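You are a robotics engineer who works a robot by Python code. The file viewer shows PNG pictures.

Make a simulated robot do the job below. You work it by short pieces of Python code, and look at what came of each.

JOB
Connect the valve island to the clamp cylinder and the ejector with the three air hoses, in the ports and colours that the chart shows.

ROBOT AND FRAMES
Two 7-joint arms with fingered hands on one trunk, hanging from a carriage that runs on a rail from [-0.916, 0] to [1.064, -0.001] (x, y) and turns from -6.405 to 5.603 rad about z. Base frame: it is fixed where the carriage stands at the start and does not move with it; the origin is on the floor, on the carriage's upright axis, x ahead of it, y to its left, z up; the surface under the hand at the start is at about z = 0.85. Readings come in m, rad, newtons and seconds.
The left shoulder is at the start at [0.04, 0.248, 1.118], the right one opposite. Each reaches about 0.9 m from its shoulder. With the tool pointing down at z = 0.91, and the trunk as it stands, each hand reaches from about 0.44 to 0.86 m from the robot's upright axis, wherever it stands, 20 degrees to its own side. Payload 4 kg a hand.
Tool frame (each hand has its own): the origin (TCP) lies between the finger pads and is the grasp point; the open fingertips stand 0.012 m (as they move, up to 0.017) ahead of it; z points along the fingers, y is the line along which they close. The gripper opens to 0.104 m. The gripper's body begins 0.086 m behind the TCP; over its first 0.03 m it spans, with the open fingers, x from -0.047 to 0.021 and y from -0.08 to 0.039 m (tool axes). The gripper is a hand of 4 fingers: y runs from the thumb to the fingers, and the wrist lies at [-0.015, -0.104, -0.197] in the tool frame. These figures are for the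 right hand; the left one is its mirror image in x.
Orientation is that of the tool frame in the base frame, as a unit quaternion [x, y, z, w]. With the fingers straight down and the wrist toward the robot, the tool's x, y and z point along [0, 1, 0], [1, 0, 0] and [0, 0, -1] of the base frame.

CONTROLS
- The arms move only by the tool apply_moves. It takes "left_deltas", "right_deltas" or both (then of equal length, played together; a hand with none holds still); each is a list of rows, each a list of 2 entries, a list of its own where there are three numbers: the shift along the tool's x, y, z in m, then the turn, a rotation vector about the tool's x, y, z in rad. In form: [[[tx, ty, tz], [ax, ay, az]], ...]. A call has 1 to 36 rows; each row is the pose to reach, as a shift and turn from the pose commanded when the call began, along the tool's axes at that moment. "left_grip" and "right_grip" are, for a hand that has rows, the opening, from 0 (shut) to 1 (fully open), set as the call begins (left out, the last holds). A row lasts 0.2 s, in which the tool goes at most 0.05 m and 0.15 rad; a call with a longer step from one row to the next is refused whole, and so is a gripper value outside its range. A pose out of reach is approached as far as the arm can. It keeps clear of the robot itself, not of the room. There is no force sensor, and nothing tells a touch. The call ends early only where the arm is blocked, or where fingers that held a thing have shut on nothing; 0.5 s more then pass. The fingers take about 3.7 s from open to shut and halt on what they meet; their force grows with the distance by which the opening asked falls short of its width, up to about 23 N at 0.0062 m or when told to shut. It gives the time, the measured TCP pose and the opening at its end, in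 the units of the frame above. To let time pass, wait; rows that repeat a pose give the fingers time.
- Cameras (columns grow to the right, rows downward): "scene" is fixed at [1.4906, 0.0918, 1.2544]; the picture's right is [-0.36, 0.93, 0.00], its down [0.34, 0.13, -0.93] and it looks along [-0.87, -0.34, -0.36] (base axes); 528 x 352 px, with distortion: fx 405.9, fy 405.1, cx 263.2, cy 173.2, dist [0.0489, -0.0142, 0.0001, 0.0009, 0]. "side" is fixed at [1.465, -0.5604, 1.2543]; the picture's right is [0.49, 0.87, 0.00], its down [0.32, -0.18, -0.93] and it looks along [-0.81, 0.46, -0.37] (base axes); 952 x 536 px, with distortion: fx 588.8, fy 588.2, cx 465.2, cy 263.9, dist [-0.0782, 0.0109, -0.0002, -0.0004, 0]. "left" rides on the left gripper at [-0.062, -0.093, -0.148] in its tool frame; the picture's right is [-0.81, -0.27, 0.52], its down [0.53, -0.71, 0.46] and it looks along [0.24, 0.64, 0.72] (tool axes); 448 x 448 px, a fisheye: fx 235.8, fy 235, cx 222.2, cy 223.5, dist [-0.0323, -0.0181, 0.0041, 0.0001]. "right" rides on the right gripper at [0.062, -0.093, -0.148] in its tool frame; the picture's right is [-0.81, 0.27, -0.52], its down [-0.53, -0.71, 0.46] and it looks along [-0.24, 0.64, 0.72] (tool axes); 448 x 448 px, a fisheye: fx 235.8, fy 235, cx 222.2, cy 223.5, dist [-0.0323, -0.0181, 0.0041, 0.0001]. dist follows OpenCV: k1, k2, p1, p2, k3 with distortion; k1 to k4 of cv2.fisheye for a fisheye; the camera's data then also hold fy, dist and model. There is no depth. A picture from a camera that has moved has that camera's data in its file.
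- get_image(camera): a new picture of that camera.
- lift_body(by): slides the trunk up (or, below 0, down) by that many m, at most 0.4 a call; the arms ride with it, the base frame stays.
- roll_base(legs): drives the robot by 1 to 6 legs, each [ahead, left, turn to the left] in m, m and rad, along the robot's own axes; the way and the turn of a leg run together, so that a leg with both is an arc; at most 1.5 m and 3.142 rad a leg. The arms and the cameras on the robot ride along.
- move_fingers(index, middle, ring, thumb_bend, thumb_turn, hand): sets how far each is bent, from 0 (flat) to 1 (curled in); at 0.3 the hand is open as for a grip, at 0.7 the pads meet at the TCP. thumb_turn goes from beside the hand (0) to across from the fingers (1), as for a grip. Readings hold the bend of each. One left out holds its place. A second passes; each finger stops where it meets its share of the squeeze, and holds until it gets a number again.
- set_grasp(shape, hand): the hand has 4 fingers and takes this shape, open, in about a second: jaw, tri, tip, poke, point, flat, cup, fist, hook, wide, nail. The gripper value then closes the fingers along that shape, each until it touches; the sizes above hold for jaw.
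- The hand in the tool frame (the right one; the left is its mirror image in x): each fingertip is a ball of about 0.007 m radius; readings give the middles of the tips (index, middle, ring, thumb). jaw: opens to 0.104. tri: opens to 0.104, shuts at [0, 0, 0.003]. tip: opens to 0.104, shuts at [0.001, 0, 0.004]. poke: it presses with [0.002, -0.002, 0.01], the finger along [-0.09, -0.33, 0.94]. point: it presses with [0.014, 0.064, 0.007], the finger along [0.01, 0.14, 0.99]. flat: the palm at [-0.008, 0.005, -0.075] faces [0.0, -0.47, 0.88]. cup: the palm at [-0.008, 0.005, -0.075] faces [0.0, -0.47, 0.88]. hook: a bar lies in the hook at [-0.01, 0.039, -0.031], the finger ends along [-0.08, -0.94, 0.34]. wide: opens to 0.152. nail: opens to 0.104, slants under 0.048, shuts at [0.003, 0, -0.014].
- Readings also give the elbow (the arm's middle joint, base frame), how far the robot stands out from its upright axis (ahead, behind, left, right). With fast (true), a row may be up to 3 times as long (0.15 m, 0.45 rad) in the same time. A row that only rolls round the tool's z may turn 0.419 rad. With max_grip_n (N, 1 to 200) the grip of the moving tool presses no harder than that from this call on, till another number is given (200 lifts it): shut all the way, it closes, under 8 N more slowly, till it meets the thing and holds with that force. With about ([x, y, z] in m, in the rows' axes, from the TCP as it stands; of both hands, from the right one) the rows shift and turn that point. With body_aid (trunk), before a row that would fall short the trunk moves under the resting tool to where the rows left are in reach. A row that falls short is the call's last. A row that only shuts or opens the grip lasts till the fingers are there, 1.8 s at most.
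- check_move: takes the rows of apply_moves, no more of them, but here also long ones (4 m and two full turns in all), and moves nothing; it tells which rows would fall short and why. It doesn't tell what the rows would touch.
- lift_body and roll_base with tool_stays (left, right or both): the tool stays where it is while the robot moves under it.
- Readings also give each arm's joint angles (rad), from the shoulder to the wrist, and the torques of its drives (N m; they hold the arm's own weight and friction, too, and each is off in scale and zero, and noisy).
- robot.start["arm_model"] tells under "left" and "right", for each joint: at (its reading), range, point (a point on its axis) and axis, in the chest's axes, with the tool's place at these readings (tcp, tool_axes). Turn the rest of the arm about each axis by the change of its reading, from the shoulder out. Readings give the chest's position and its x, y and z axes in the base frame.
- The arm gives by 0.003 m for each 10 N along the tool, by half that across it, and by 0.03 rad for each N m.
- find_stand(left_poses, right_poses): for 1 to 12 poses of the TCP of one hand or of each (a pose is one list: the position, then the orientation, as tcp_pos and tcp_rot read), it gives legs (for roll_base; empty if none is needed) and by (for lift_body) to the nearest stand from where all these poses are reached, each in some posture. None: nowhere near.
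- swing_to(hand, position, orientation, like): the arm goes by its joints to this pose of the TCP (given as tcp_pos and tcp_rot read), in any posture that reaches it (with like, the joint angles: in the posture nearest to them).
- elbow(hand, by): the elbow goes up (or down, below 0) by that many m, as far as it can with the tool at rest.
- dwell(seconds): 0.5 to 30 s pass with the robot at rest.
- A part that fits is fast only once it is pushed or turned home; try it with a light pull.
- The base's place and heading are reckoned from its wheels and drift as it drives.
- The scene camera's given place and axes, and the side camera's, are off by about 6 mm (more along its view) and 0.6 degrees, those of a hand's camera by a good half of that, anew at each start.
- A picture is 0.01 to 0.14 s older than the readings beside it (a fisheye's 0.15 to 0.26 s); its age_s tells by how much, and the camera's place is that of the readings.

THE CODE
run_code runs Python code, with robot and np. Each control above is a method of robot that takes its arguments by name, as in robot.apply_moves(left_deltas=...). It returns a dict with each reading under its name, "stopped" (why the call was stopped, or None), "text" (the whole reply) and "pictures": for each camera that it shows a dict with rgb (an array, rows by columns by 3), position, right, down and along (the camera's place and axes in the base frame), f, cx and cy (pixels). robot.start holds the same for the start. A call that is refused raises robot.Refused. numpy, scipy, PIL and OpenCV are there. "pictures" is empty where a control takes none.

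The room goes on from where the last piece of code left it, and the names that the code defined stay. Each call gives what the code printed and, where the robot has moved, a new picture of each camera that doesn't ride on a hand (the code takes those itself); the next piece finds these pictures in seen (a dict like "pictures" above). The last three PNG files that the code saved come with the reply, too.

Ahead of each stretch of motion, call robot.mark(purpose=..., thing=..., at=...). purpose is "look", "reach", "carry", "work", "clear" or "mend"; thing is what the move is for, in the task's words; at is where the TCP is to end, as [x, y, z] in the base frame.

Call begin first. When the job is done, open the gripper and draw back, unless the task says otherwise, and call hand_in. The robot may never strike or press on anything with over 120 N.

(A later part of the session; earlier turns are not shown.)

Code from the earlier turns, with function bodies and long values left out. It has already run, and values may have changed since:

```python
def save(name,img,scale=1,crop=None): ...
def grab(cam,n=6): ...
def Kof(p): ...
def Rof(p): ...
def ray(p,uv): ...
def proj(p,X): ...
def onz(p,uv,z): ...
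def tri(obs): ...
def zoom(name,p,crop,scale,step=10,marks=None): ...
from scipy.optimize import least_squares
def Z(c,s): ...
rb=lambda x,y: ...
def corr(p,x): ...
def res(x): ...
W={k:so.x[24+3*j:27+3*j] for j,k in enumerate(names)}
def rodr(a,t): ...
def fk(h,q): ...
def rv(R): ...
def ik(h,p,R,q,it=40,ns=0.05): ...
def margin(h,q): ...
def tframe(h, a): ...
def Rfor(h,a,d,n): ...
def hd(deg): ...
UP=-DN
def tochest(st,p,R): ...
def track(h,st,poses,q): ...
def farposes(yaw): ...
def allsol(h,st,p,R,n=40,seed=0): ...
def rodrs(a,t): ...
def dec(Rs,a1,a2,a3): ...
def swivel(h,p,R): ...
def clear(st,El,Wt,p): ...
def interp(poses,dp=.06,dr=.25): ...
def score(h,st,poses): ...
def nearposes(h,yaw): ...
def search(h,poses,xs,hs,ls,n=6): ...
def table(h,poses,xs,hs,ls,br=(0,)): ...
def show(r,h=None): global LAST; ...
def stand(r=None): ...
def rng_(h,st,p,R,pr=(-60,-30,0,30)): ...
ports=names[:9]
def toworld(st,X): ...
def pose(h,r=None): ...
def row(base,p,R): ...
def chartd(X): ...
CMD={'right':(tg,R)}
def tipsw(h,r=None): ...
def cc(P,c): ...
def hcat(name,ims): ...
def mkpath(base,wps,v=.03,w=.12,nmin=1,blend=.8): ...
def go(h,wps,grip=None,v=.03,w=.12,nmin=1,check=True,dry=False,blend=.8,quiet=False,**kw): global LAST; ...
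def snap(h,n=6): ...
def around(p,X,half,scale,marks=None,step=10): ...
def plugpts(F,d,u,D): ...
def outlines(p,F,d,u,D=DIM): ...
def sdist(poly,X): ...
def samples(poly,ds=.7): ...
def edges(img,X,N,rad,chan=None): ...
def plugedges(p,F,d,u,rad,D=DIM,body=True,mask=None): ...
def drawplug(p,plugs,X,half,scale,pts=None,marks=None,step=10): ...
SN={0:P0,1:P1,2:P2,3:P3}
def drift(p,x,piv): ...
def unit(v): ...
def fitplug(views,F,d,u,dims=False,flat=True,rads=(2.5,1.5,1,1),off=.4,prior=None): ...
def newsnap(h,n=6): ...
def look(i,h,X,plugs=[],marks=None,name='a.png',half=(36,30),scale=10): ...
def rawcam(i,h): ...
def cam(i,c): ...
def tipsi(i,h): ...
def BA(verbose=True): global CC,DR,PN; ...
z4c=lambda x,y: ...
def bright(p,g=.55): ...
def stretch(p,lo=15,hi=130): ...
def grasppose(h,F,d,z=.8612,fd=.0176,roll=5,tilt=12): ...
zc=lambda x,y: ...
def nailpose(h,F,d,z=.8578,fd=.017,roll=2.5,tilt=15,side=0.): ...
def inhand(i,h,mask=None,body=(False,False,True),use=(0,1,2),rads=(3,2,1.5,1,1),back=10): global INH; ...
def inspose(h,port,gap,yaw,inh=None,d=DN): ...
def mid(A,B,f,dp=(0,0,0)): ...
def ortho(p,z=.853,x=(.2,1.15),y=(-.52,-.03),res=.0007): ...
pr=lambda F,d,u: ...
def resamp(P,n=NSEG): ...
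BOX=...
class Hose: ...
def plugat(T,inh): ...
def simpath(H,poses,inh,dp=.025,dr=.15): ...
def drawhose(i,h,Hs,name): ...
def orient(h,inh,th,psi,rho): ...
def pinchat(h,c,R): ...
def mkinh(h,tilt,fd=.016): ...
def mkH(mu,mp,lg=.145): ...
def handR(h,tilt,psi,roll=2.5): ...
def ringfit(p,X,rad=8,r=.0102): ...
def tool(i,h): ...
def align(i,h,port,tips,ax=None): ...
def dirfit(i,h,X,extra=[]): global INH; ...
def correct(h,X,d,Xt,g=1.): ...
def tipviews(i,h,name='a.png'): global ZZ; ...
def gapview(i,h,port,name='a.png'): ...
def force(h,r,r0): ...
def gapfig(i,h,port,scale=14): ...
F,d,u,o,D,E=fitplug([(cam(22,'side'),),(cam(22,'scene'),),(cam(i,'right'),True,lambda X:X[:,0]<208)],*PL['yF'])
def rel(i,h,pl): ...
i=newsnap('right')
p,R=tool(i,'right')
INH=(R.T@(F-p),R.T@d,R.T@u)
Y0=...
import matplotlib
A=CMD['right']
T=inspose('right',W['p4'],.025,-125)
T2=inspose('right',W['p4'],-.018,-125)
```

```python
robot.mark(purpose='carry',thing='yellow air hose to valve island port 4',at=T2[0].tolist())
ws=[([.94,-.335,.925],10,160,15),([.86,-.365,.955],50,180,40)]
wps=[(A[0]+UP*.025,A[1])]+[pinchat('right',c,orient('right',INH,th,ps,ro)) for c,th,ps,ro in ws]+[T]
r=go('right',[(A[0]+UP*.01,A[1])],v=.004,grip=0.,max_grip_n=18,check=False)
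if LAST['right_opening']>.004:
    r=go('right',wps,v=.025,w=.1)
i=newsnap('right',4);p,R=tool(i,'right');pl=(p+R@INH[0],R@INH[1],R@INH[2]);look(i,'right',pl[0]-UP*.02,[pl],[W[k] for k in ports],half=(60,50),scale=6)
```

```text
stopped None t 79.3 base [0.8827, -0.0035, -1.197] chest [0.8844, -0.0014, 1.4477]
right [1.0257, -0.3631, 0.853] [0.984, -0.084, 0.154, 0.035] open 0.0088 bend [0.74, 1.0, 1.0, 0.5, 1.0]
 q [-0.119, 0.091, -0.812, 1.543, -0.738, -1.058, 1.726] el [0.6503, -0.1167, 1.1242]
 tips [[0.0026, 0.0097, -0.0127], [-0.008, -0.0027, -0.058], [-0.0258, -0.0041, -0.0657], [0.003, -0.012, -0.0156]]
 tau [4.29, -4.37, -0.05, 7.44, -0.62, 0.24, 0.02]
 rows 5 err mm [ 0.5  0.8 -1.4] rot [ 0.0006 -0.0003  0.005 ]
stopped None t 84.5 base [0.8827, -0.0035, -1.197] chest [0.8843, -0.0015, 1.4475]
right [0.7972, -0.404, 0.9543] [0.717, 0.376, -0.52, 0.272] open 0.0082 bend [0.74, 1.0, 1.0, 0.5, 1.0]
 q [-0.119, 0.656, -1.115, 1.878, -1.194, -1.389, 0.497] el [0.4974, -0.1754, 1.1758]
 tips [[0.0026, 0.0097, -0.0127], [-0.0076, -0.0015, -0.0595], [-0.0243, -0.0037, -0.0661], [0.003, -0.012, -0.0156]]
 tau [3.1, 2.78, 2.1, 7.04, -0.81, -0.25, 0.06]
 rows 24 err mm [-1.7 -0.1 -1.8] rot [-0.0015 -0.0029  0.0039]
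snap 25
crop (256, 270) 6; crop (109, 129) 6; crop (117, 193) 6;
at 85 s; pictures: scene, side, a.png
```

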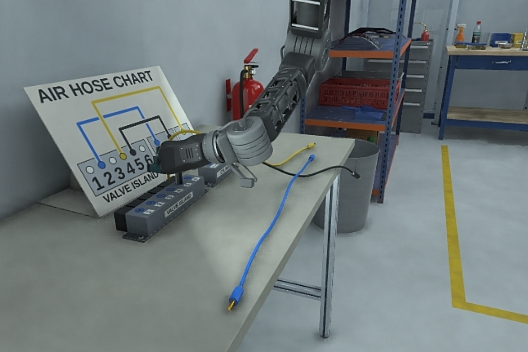

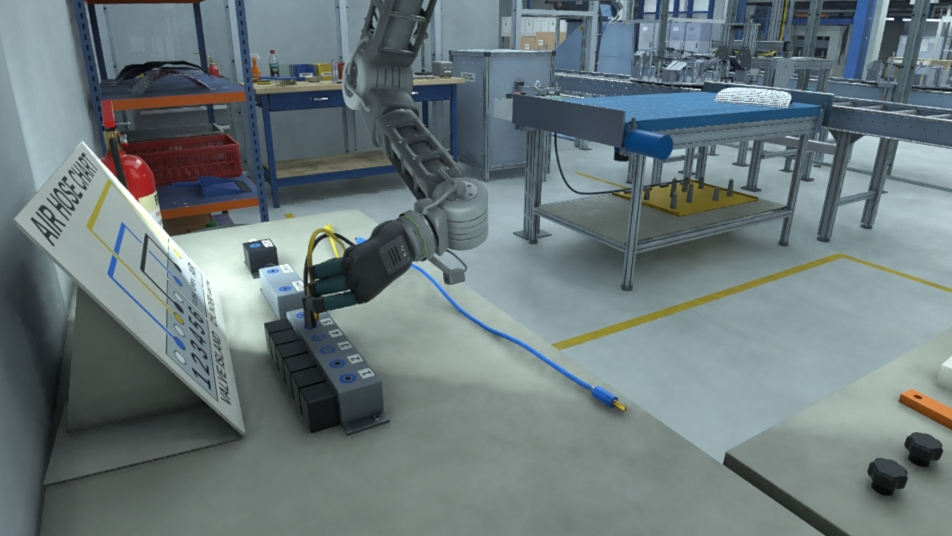

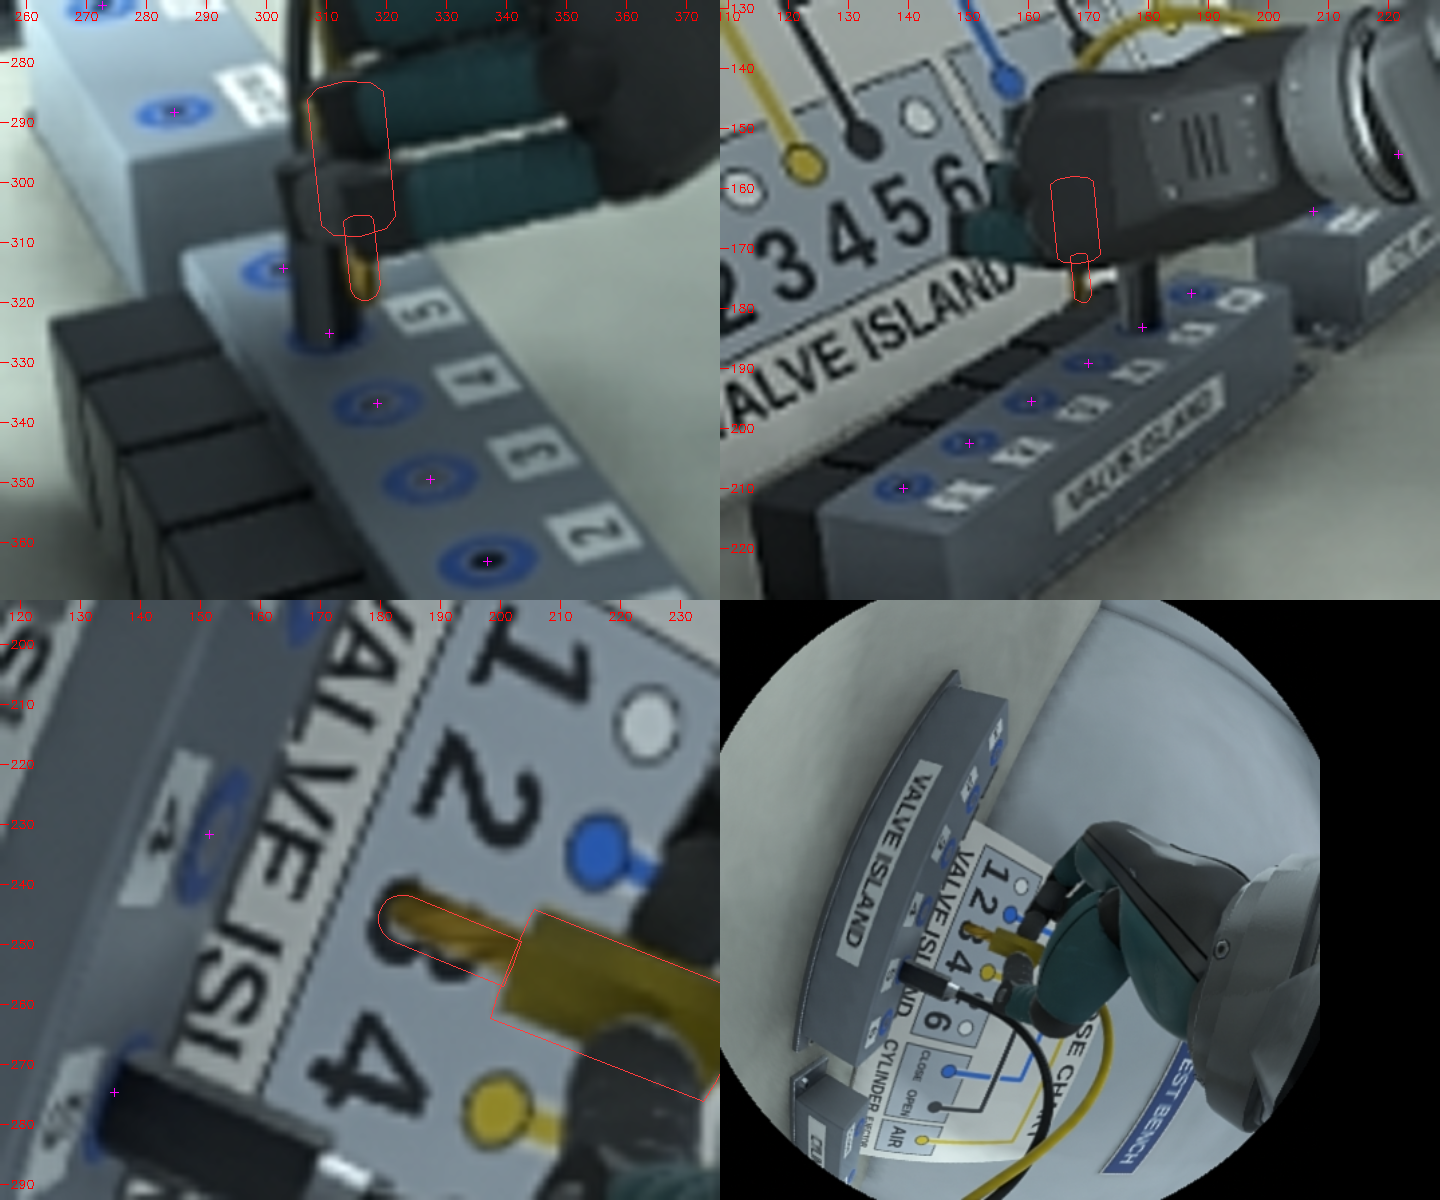

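```python
def fixcam(i,h,ks):
    PN.pop((i,h),None);c=cam(i,h);ob=[]
    for k in ks:
        uv,q,o=ringfit(c,W[k],6);print(k,o.round(1),round(q,2),end='; ')
        if q>.06: ob.append((k,uv))
    f=lambda x:np.concatenate([x/([.001]*3+[.0015]*3)]+[(proj(corr(c,x),W[k])[0]-uv)/.35 for k,uv in ob])
    x=least_squares(f,np.zeros(6),x_scale=.001).x;PN[i,h]=x;print('cam fix',x,f(x)[6:].round(1))
i=newsnap('right',8);fixcam(i,'right',['p2','p3','p4']);tc=tipviews(i,'right')
```

```text
snap 26
p2 [0.2 0.4] 0.24; p3 [0.2 0.7] 0.22; p4 [0.5 0.7] 0.19; cam fix [-0.0002 -0.0004  0.      0.0001 -0.0001  0.0003] [ 0.2  0.4  0.2 -0.3 -0.5 -0.1]
side pred [238. 362.]
scene pred [699. 361.]
right pred [1209.  369.]
at 85 s; pictures: a.png
```

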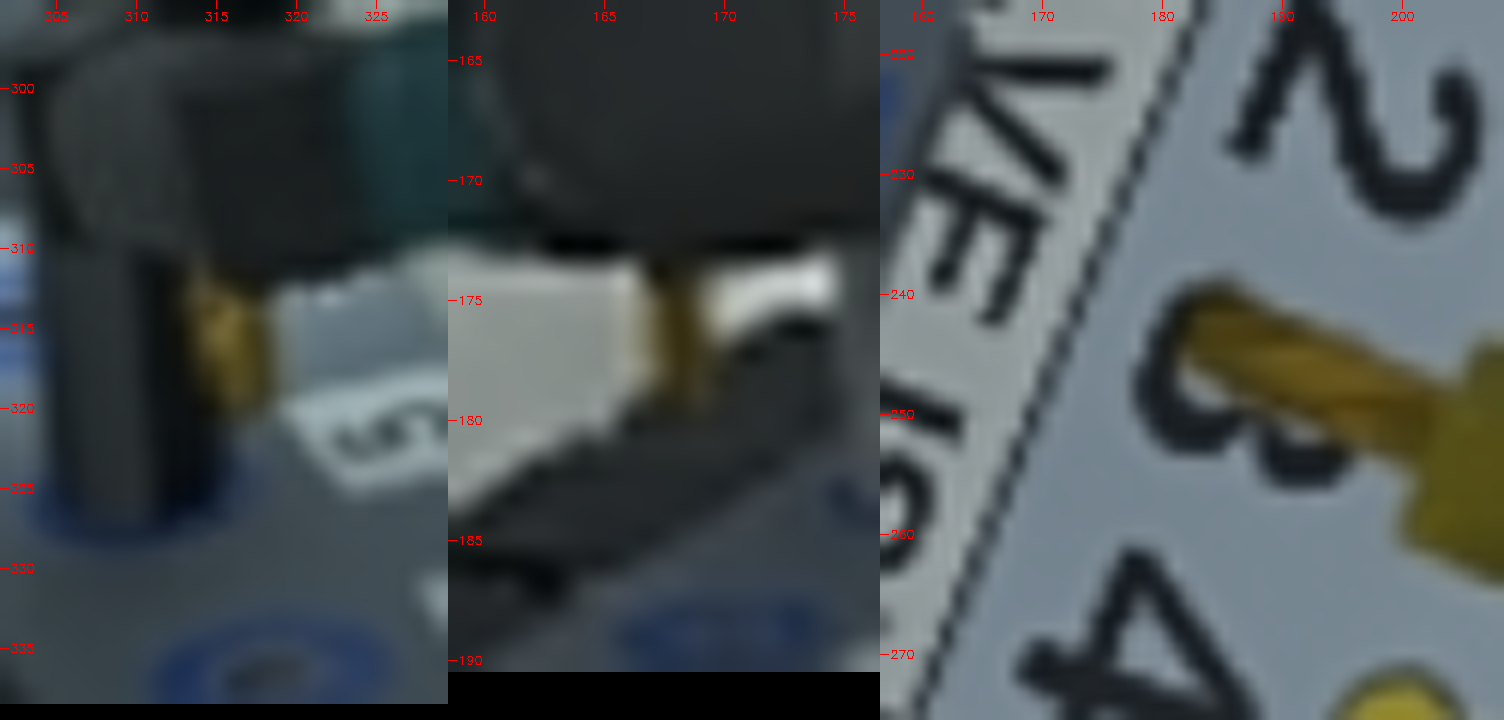

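```python
X=align(i,'right','p4',{'side':ZZ['side'](236,378),'scene':ZZ['scene'](676,376),'right':ZZ['right'](1220,328)})
pl=dirfit(i,'right',X);look(i,'right',pl[0]-UP*.008,[pl],[W['p4']+UP*z for z in (0,.01,.02,.032,.09)],half=(50,44),scale=7)
```

```text
tip-port mm [ 2.  -0.7 26.7] [('side', [0.08, 0.22]), ('scene', [-0.02, -0.11]), ('right', [0.06, 0.08])]
d [ 0.0522  0.0136 -0.9985] inh (array([ 0.0202,  0.    , -0.0082]), array([0.9613, 0.0358, 0.273 ])) [[0.1179 0.1227]]
crop (265, 269) 7; crop (117, 131) 7; crop (142, 203) 7;
at 85 s; pictures: a.png
```

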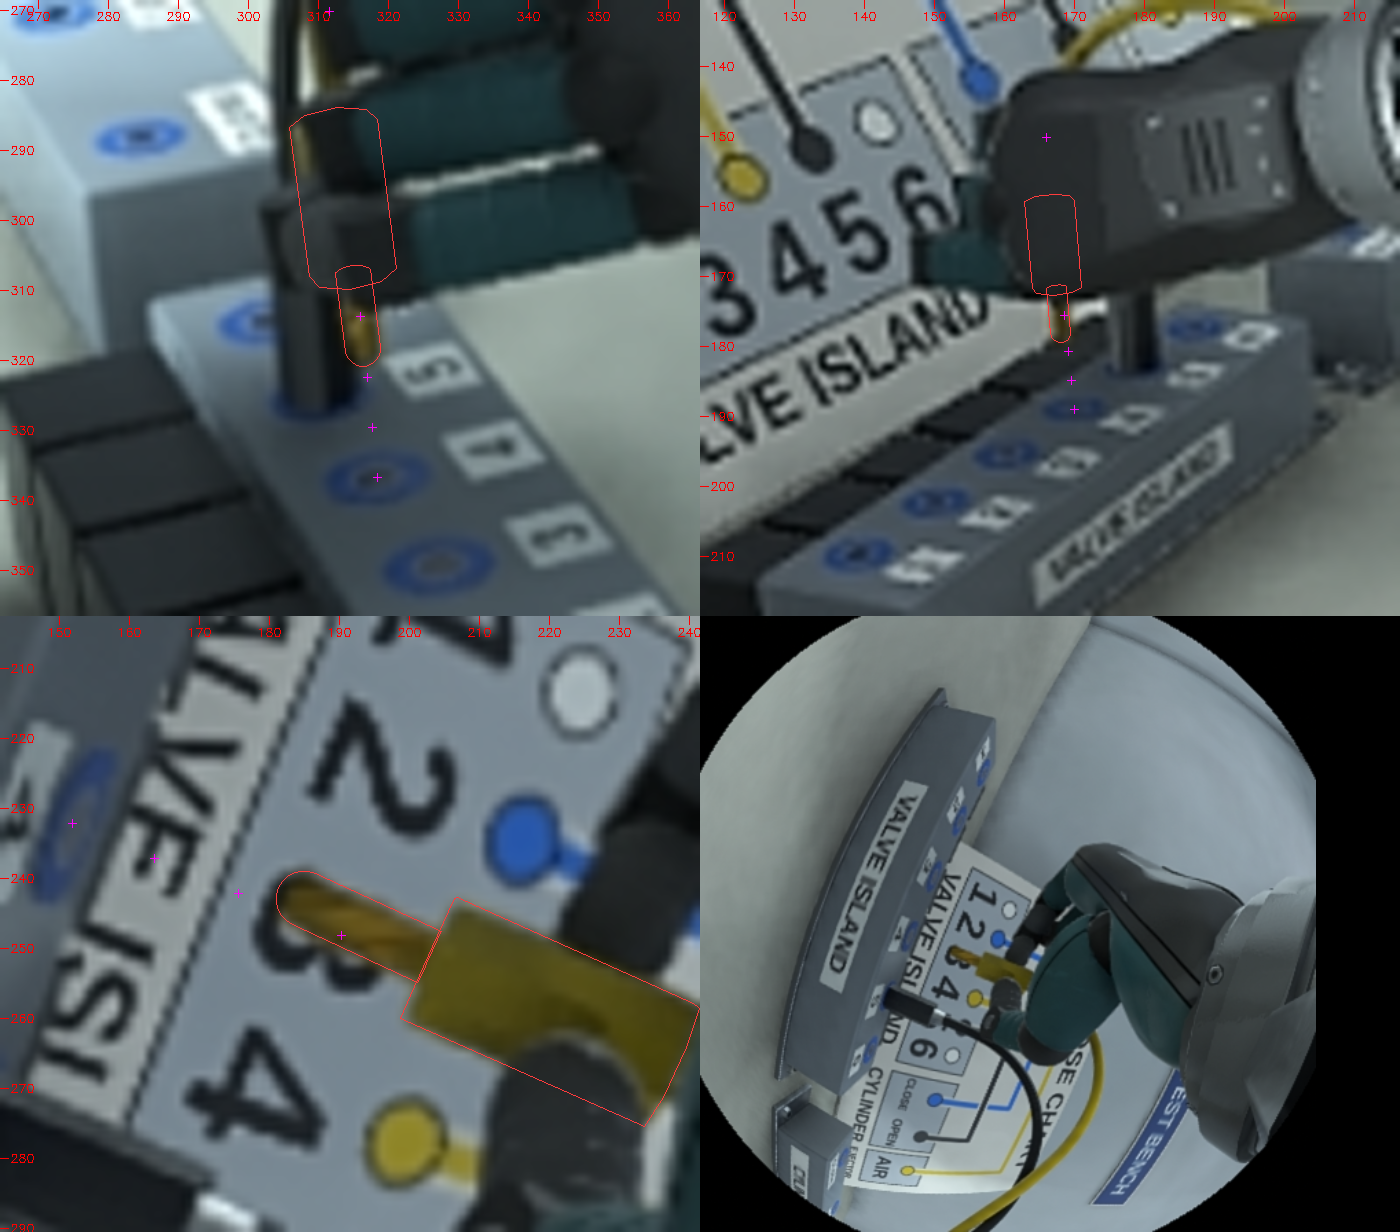

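```python
T=correct('right',X,pl[1],W['p4']+UP*.0055)
r=go('right',[T],v=.008)
i=newsnap('right',6);fixcam(i,'right',['p3','p4']);tc=tipviews(i,'right');print((tc-W['p4'])*1e3);save('b.png',np.ascontiguousarray(np.rot90(SN[i]['right']['rgb'])),2)
```

```text
stopped None t 86.9 base [0.8827, -0.0035, -1.197] chest [0.8838, 0.0004, 1.4493]
right [0.7997, -0.4039, 0.9345] [0.703, 0.379, -0.54, 0.266] open 0.0082 bend [0.74, 1.0, 1.0, 0.5, 1.0]
 q [-0.094, 0.616, -1.145, 1.78, -1.211, -1.4, 0.504] el [0.5075, -0.1764, 1.1696]
 tips [[0.0026, 0.0097, -0.0127], [-0.0076, -0.0015, -0.0595], [-0.0243, -0.0037, -0.0661], [0.003, -0.012, -0.0156]]
 tau [2.63, 2.79, 1.97, 6.85, -0.84, -0.33, -0.02]
 rows 5 err mm [ 1.1 -1.1 -0.9] rot [ 0.0013 -0.0057  0.0017]
snap 27
p3 [ 0.5 -0. ] 0.11; p4 [ 0.6 -0.4] 0.09; cam fix [-0.0003  0.0001 -0.0003 -0.     -0.0001 -0.    ] [ 0.  -0.4 -0.1  0.4]
side pred [242. 364.]
scene pred [696. 367.]
right pred [1199.  367.]
[ 1.7821 -1.0142  5.9733]
at 87 s; pictures: scene, side, a.png, b.png
```

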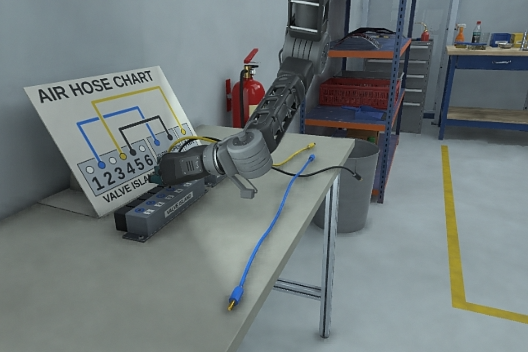

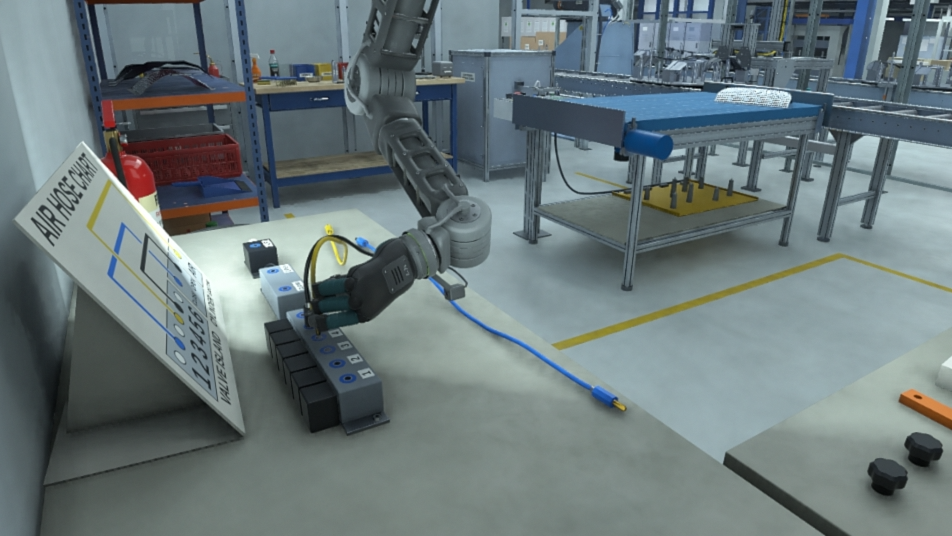

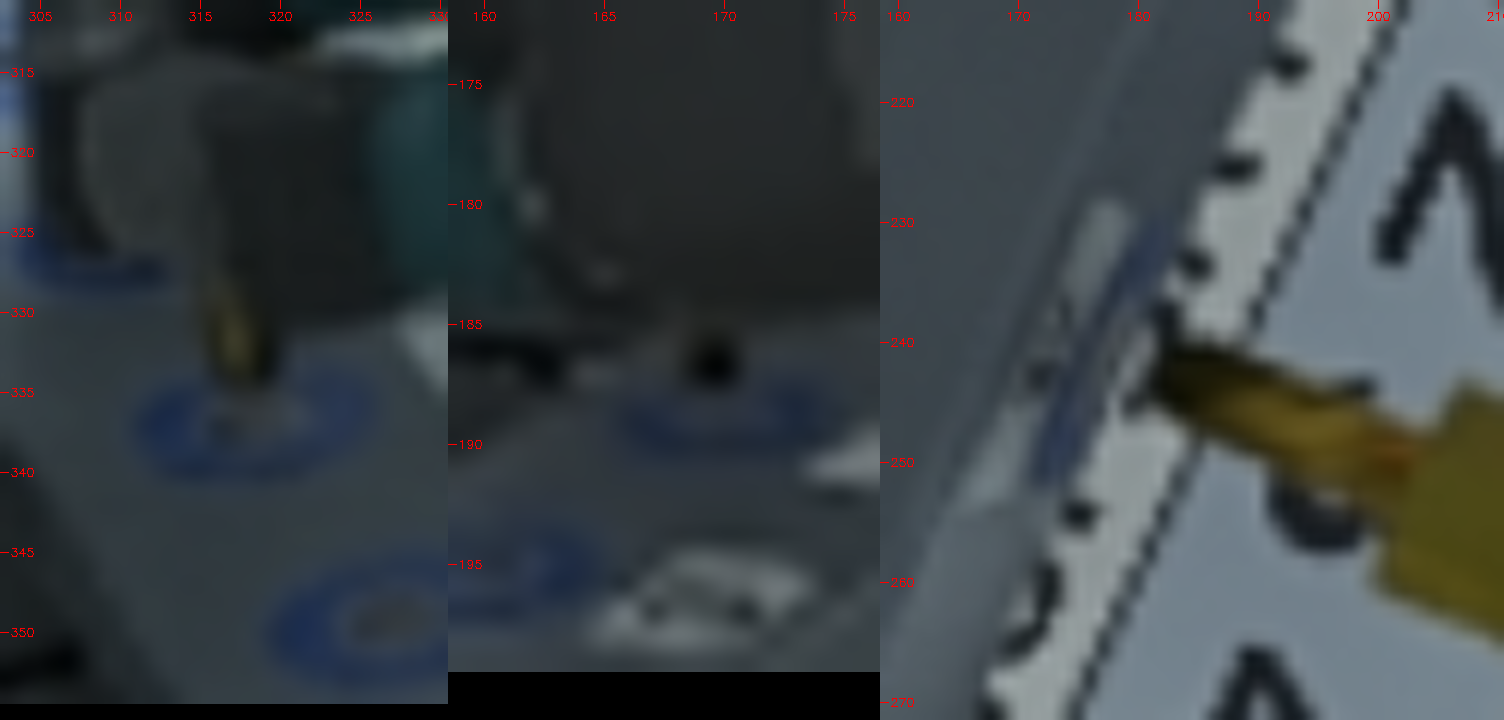

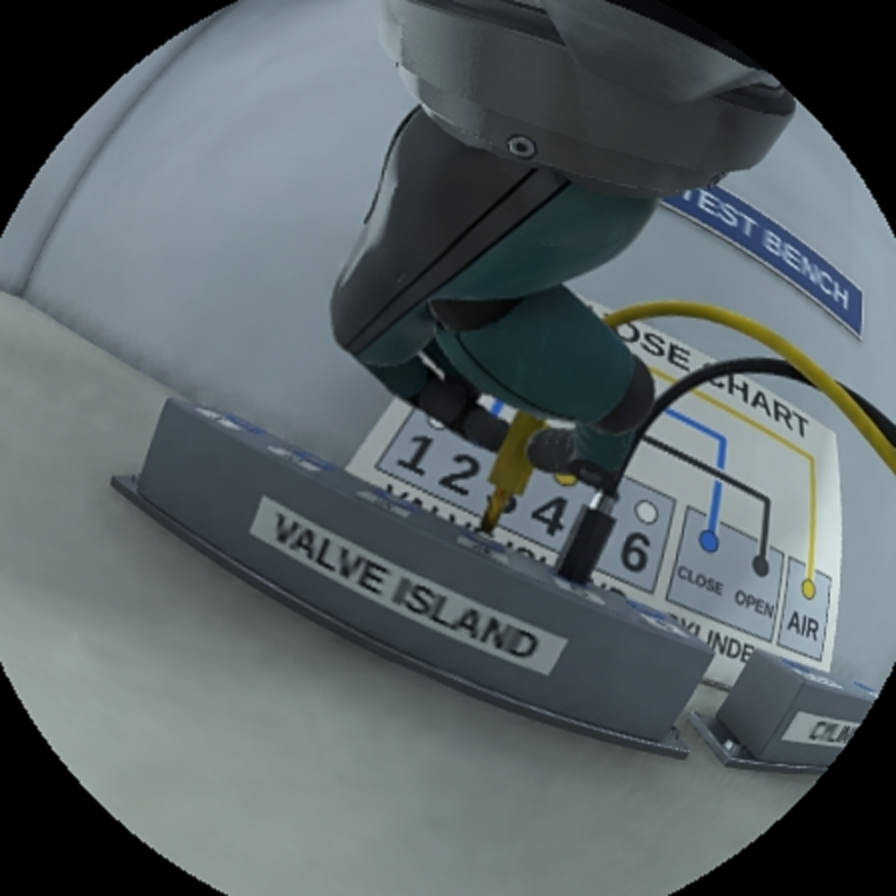

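```python
X=align(i,'right','p4',{'side':ZZ['side'](245,355),'scene':ZZ['scene'](706,355),'right':ZZ['right'](1195,378)})
def insert(h,port,X,thing):
    global RF
    RF=LAST;p,R=CMD[h];base=p+W[port]-X
    robot.mark(purpose='work',thing=thing,at=(base-UP*.0155).tolist())
    go(h,[(base+UP*.0035,R),(base-UP*.0055,R)],v=.004,quiet=True);f=force(h,LAST,RF);print('force',f)
    if f[2]>6: return False
    go(h,[(base-UP*.0245,R)],v=.0035,grip=0.,max_grip_n=22,quiet=True);print('force',force(h,LAST,RF));return True
ok=insert('right','p4',X,'yellow air hose into valve island port 4')
i=newsnap('right',2);SN[i]['contact']=True;gapview(i,'right','p4','b.png')
i=newsnap('right',3);SN[i]['contact']=True
hcat('a.png',[gapfig(i-1,'right','p4'),gapfig(i,'right','p4')])
```

```text
tip-port mm [ 1.  -0.5  6.2] [('side', [0.02, 0.06]), ('scene', [-0.02, 0.3]), ('right', [0.09, 0.11])]
 rows 5 err mm [ 0.8 -1.6 -0.3] rot [-0.0005 -0.0048 -0.0002]
force [ 0.516  -0.0999  3.3644]
 rows 7 err mm [ 2.  -1.9  5.4] rot [-0.0067 -0.0112 -0.0014]
force [-2.1545  2.6333 20.5806]
snap 28
crop (178, 219) 9
tips over port mm [[11.2, -7.3, 12.6], [-6.1, 6.5, 20.1]]
snap 29
cam over port [  9.8 173.2   0.1]
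cam over port [  9.8 173.2   0.1]
at 90 s; pictures: scene, side, b.png, a.png
```

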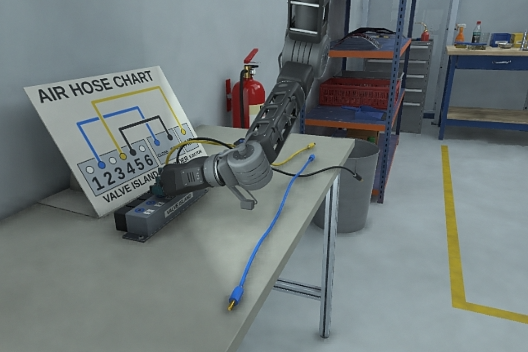

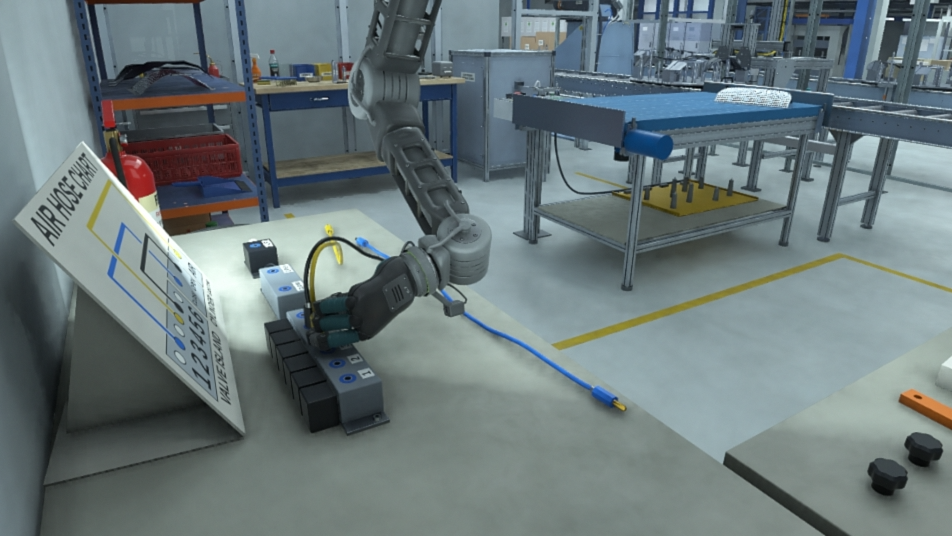

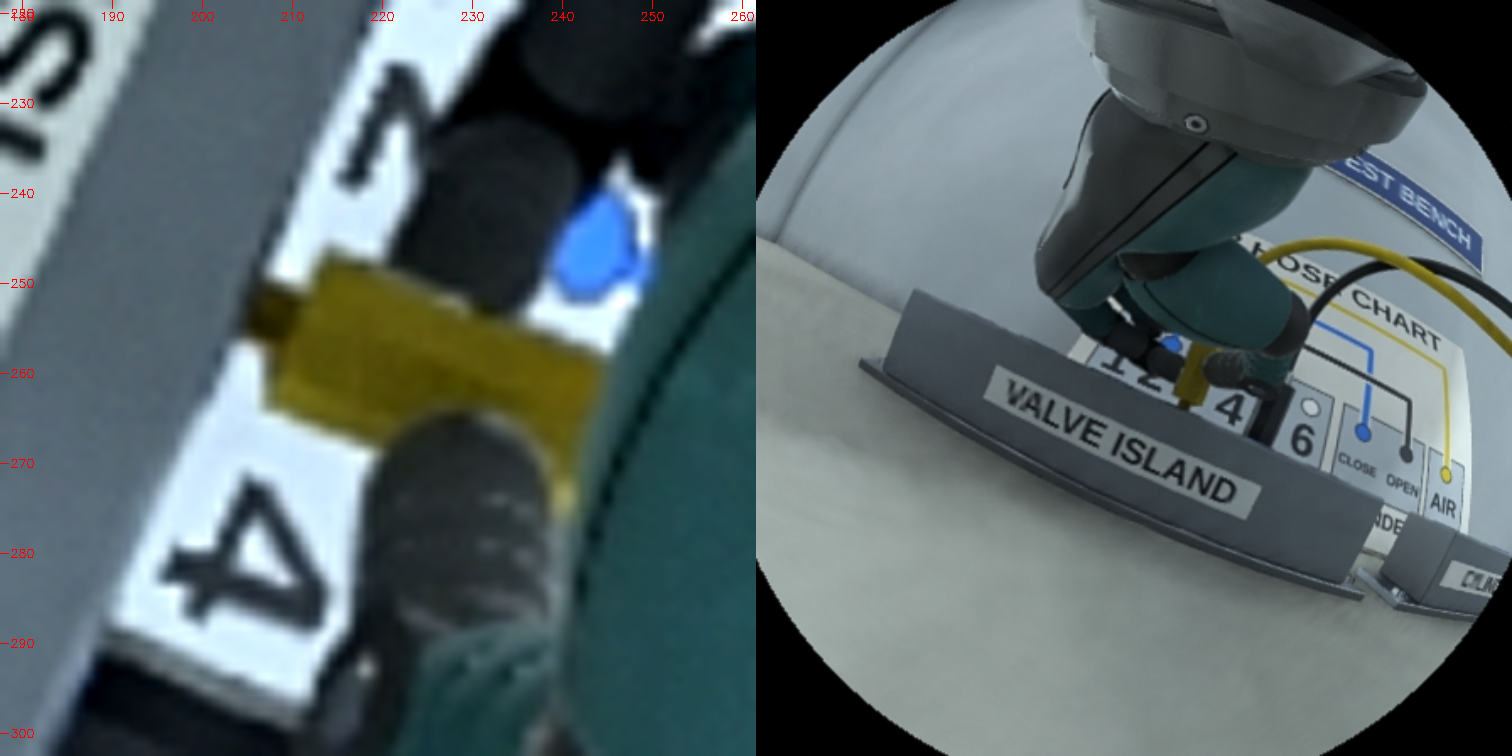

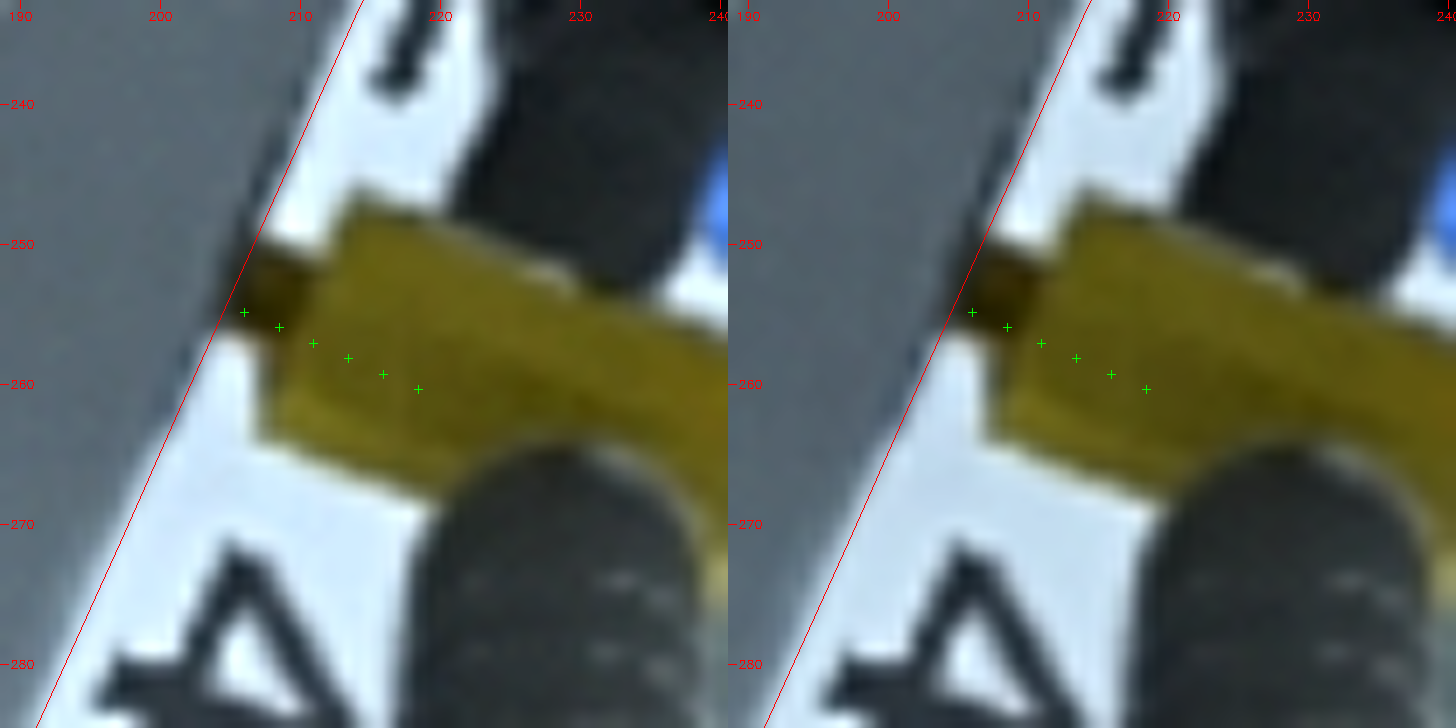

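```python
show(LAST,'right')
p,R=CMD['right']
r=go('right',[(p+[-.0022,.0012,0],R)],v=.001)
print(force('right',LAST,RF))
i=newsnap('right',2);SN[i]['contact']=True
i=newsnap('right',3);SN[i]['contact']=True;gapview(i,'right','p4','b.png')
hcat('a.png',[gapfig(i,'right','p4'),around(stretch(cam(i,'side'),5,130),W['p4']+[.03,0,.015],(40,36),10)])
```

```text
stopped None t 90.4 base [0.8826, -0.0035, -1.197] chest [0.8843, -0.0019, 1.4491]
right [0.7995, -0.4042, 0.9101] [0.704, 0.375, -0.54, 0.269] open 0.0085 bend [0.75, 1.0, 1.0, 0.5, 1.0]
 q [-0.087, 0.578, -1.148, 1.682, -1.237, -1.381, 0.567] el [0.5196, -0.1751, 1.1617]
 tips [[0.0045, 0.0104, -0.0137], [-0.0076, -0.0015, -0.0595], [-0.0243, -0.0037, -0.0661], [-0.0017, -0.0119, -0.0169]]
 tau [-1.73, 2.1, -1.16, 0.31, 2.64, 1.98, 0.53]
stopped None t 91.5 base [0.8827, -0.0035, -1.197] chest [0.8848, -0.0015, 1.4483]
right [0.7984, -0.4032, 0.9077] [0.703, 0.377, -0.541, 0.267] open 0.0076 bend [0.75, 1.0, 1.0, 0.5, 1.0]
 q [-0.091, 0.576, -1.15, 1.674, -1.239, -1.381, 0.574] el [0.5218, -0.1737, 1.1604]
 tips [[0.003, 0.0099, -0.0133], [-0.0076, -0.0015, -0.0595], [-0.0243, -0.0037, -0.0661], [-0.0007, -0.0124, -0.0158]]
 tau [-1.04, 2.54, -0.06, 2.26, 1.46, 0.34, 0.17]
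 rows 5 err mm [ 3.1 -2.1  3. ] rot [-0.003  -0.0061 -0.0006]
[ 1.6564 -0.7946 11.0178]
snap 30
snap 31
crop (182, 219) 9
tips over port mm [[9.2, -6.7, 11.2], [-8.2, 7.2, 16.1]]
cam over port [  8.8 174.2  -2.1]
crop (284, 300) 10
at 92 s; pictures: scene, side, b.png, a.png
```

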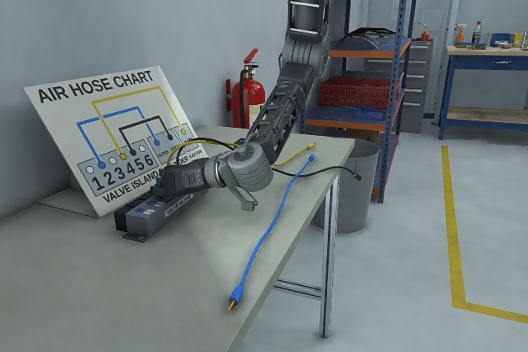

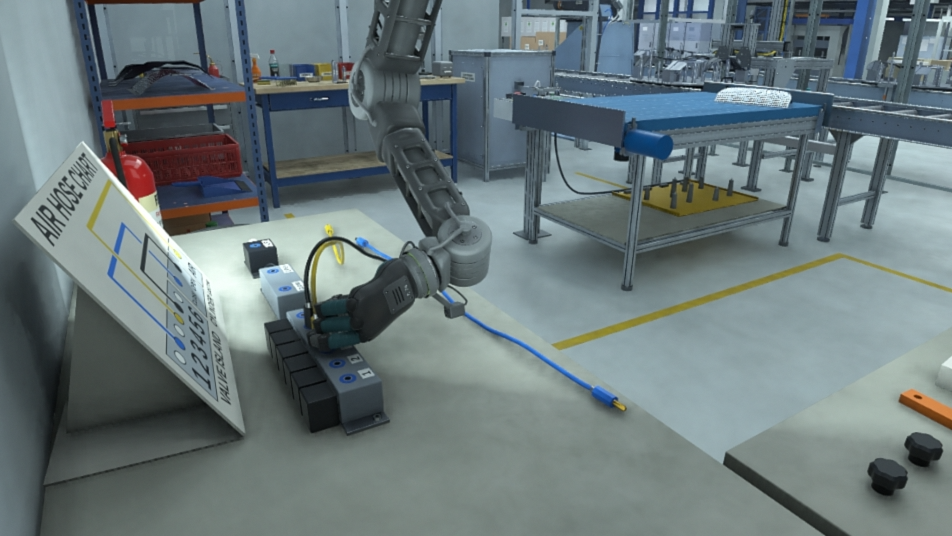

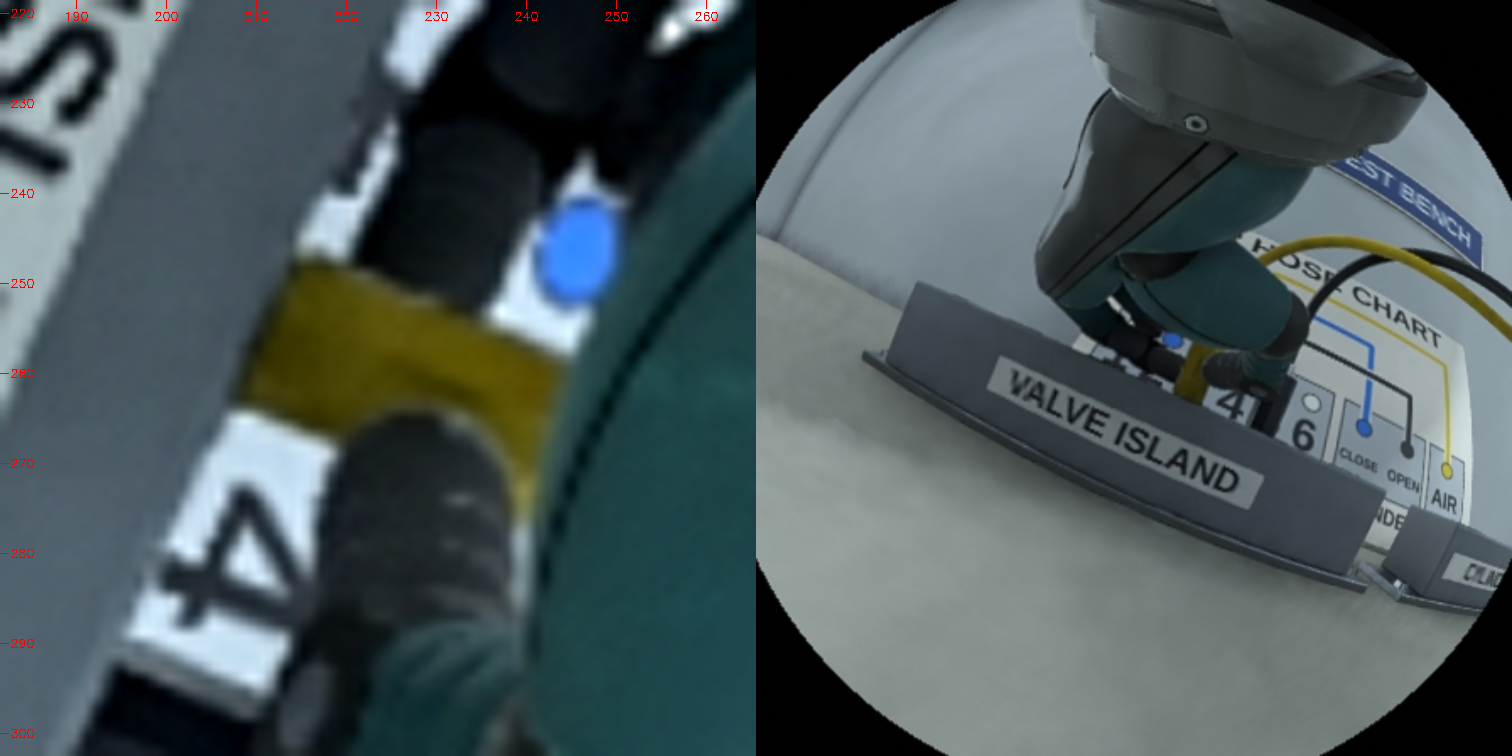

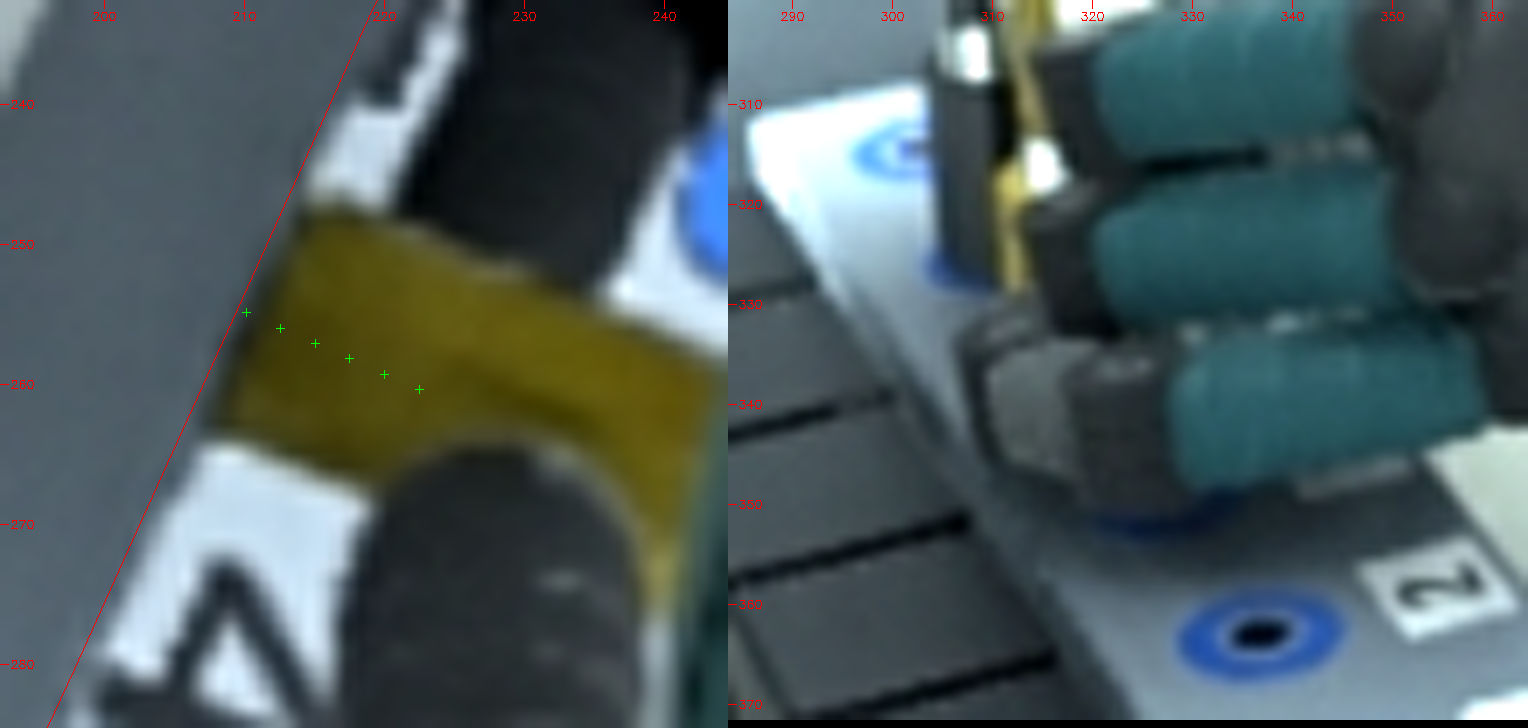

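```python
p,R=CMD['right']
r=go('right',[(p+[.001,-.0005,.0085],R)],v=.003)
print(force('right',LAST,RF))
i=newsnap('right',2);SN[i]['contact']=True
i=newsnap('right',3);SN[i]['contact']=True;gapview(i,'right','p4','b.png')
```

```text
stopped None t 92.6 base [0.8827, -0.0035, -1.197] chest [0.885, -0.0011, 1.4481]
right [0.7969, -0.4021, 0.9101] [0.702, 0.378, -0.542, 0.265] open 0.0076 bend [0.74, 1.0, 1.0, 0.5, 1.0]
 q [-0.093, 0.583, -1.147, 1.689, -1.232, -1.381, 0.559] el [0.5159, -0.1738, 1.1652]
 tips [[0.003, 0.0099, -0.0133], [-0.0076, -0.0015, -0.0595], [-0.0243, -0.0037, -0.0661], [0.001, -0.0132, -0.0168]]
 tau [2.12, 2.27, 1.58, 6.83, -1.39, -1.49, -0.18]
 rows 5 err mm [ 0.6 -0.5 -3.1] rot [-0.0004 -0.0016 -0.0011]
[ 2.924  -4.1515 -5.8624]
snap 32
snap 33
crop (180, 216) 9
tips over port mm [[8.2, -5.5, 13.5], [-9.0, 10.0, 17.3]]
at 93 s; pictures: scene, side, b.png
```

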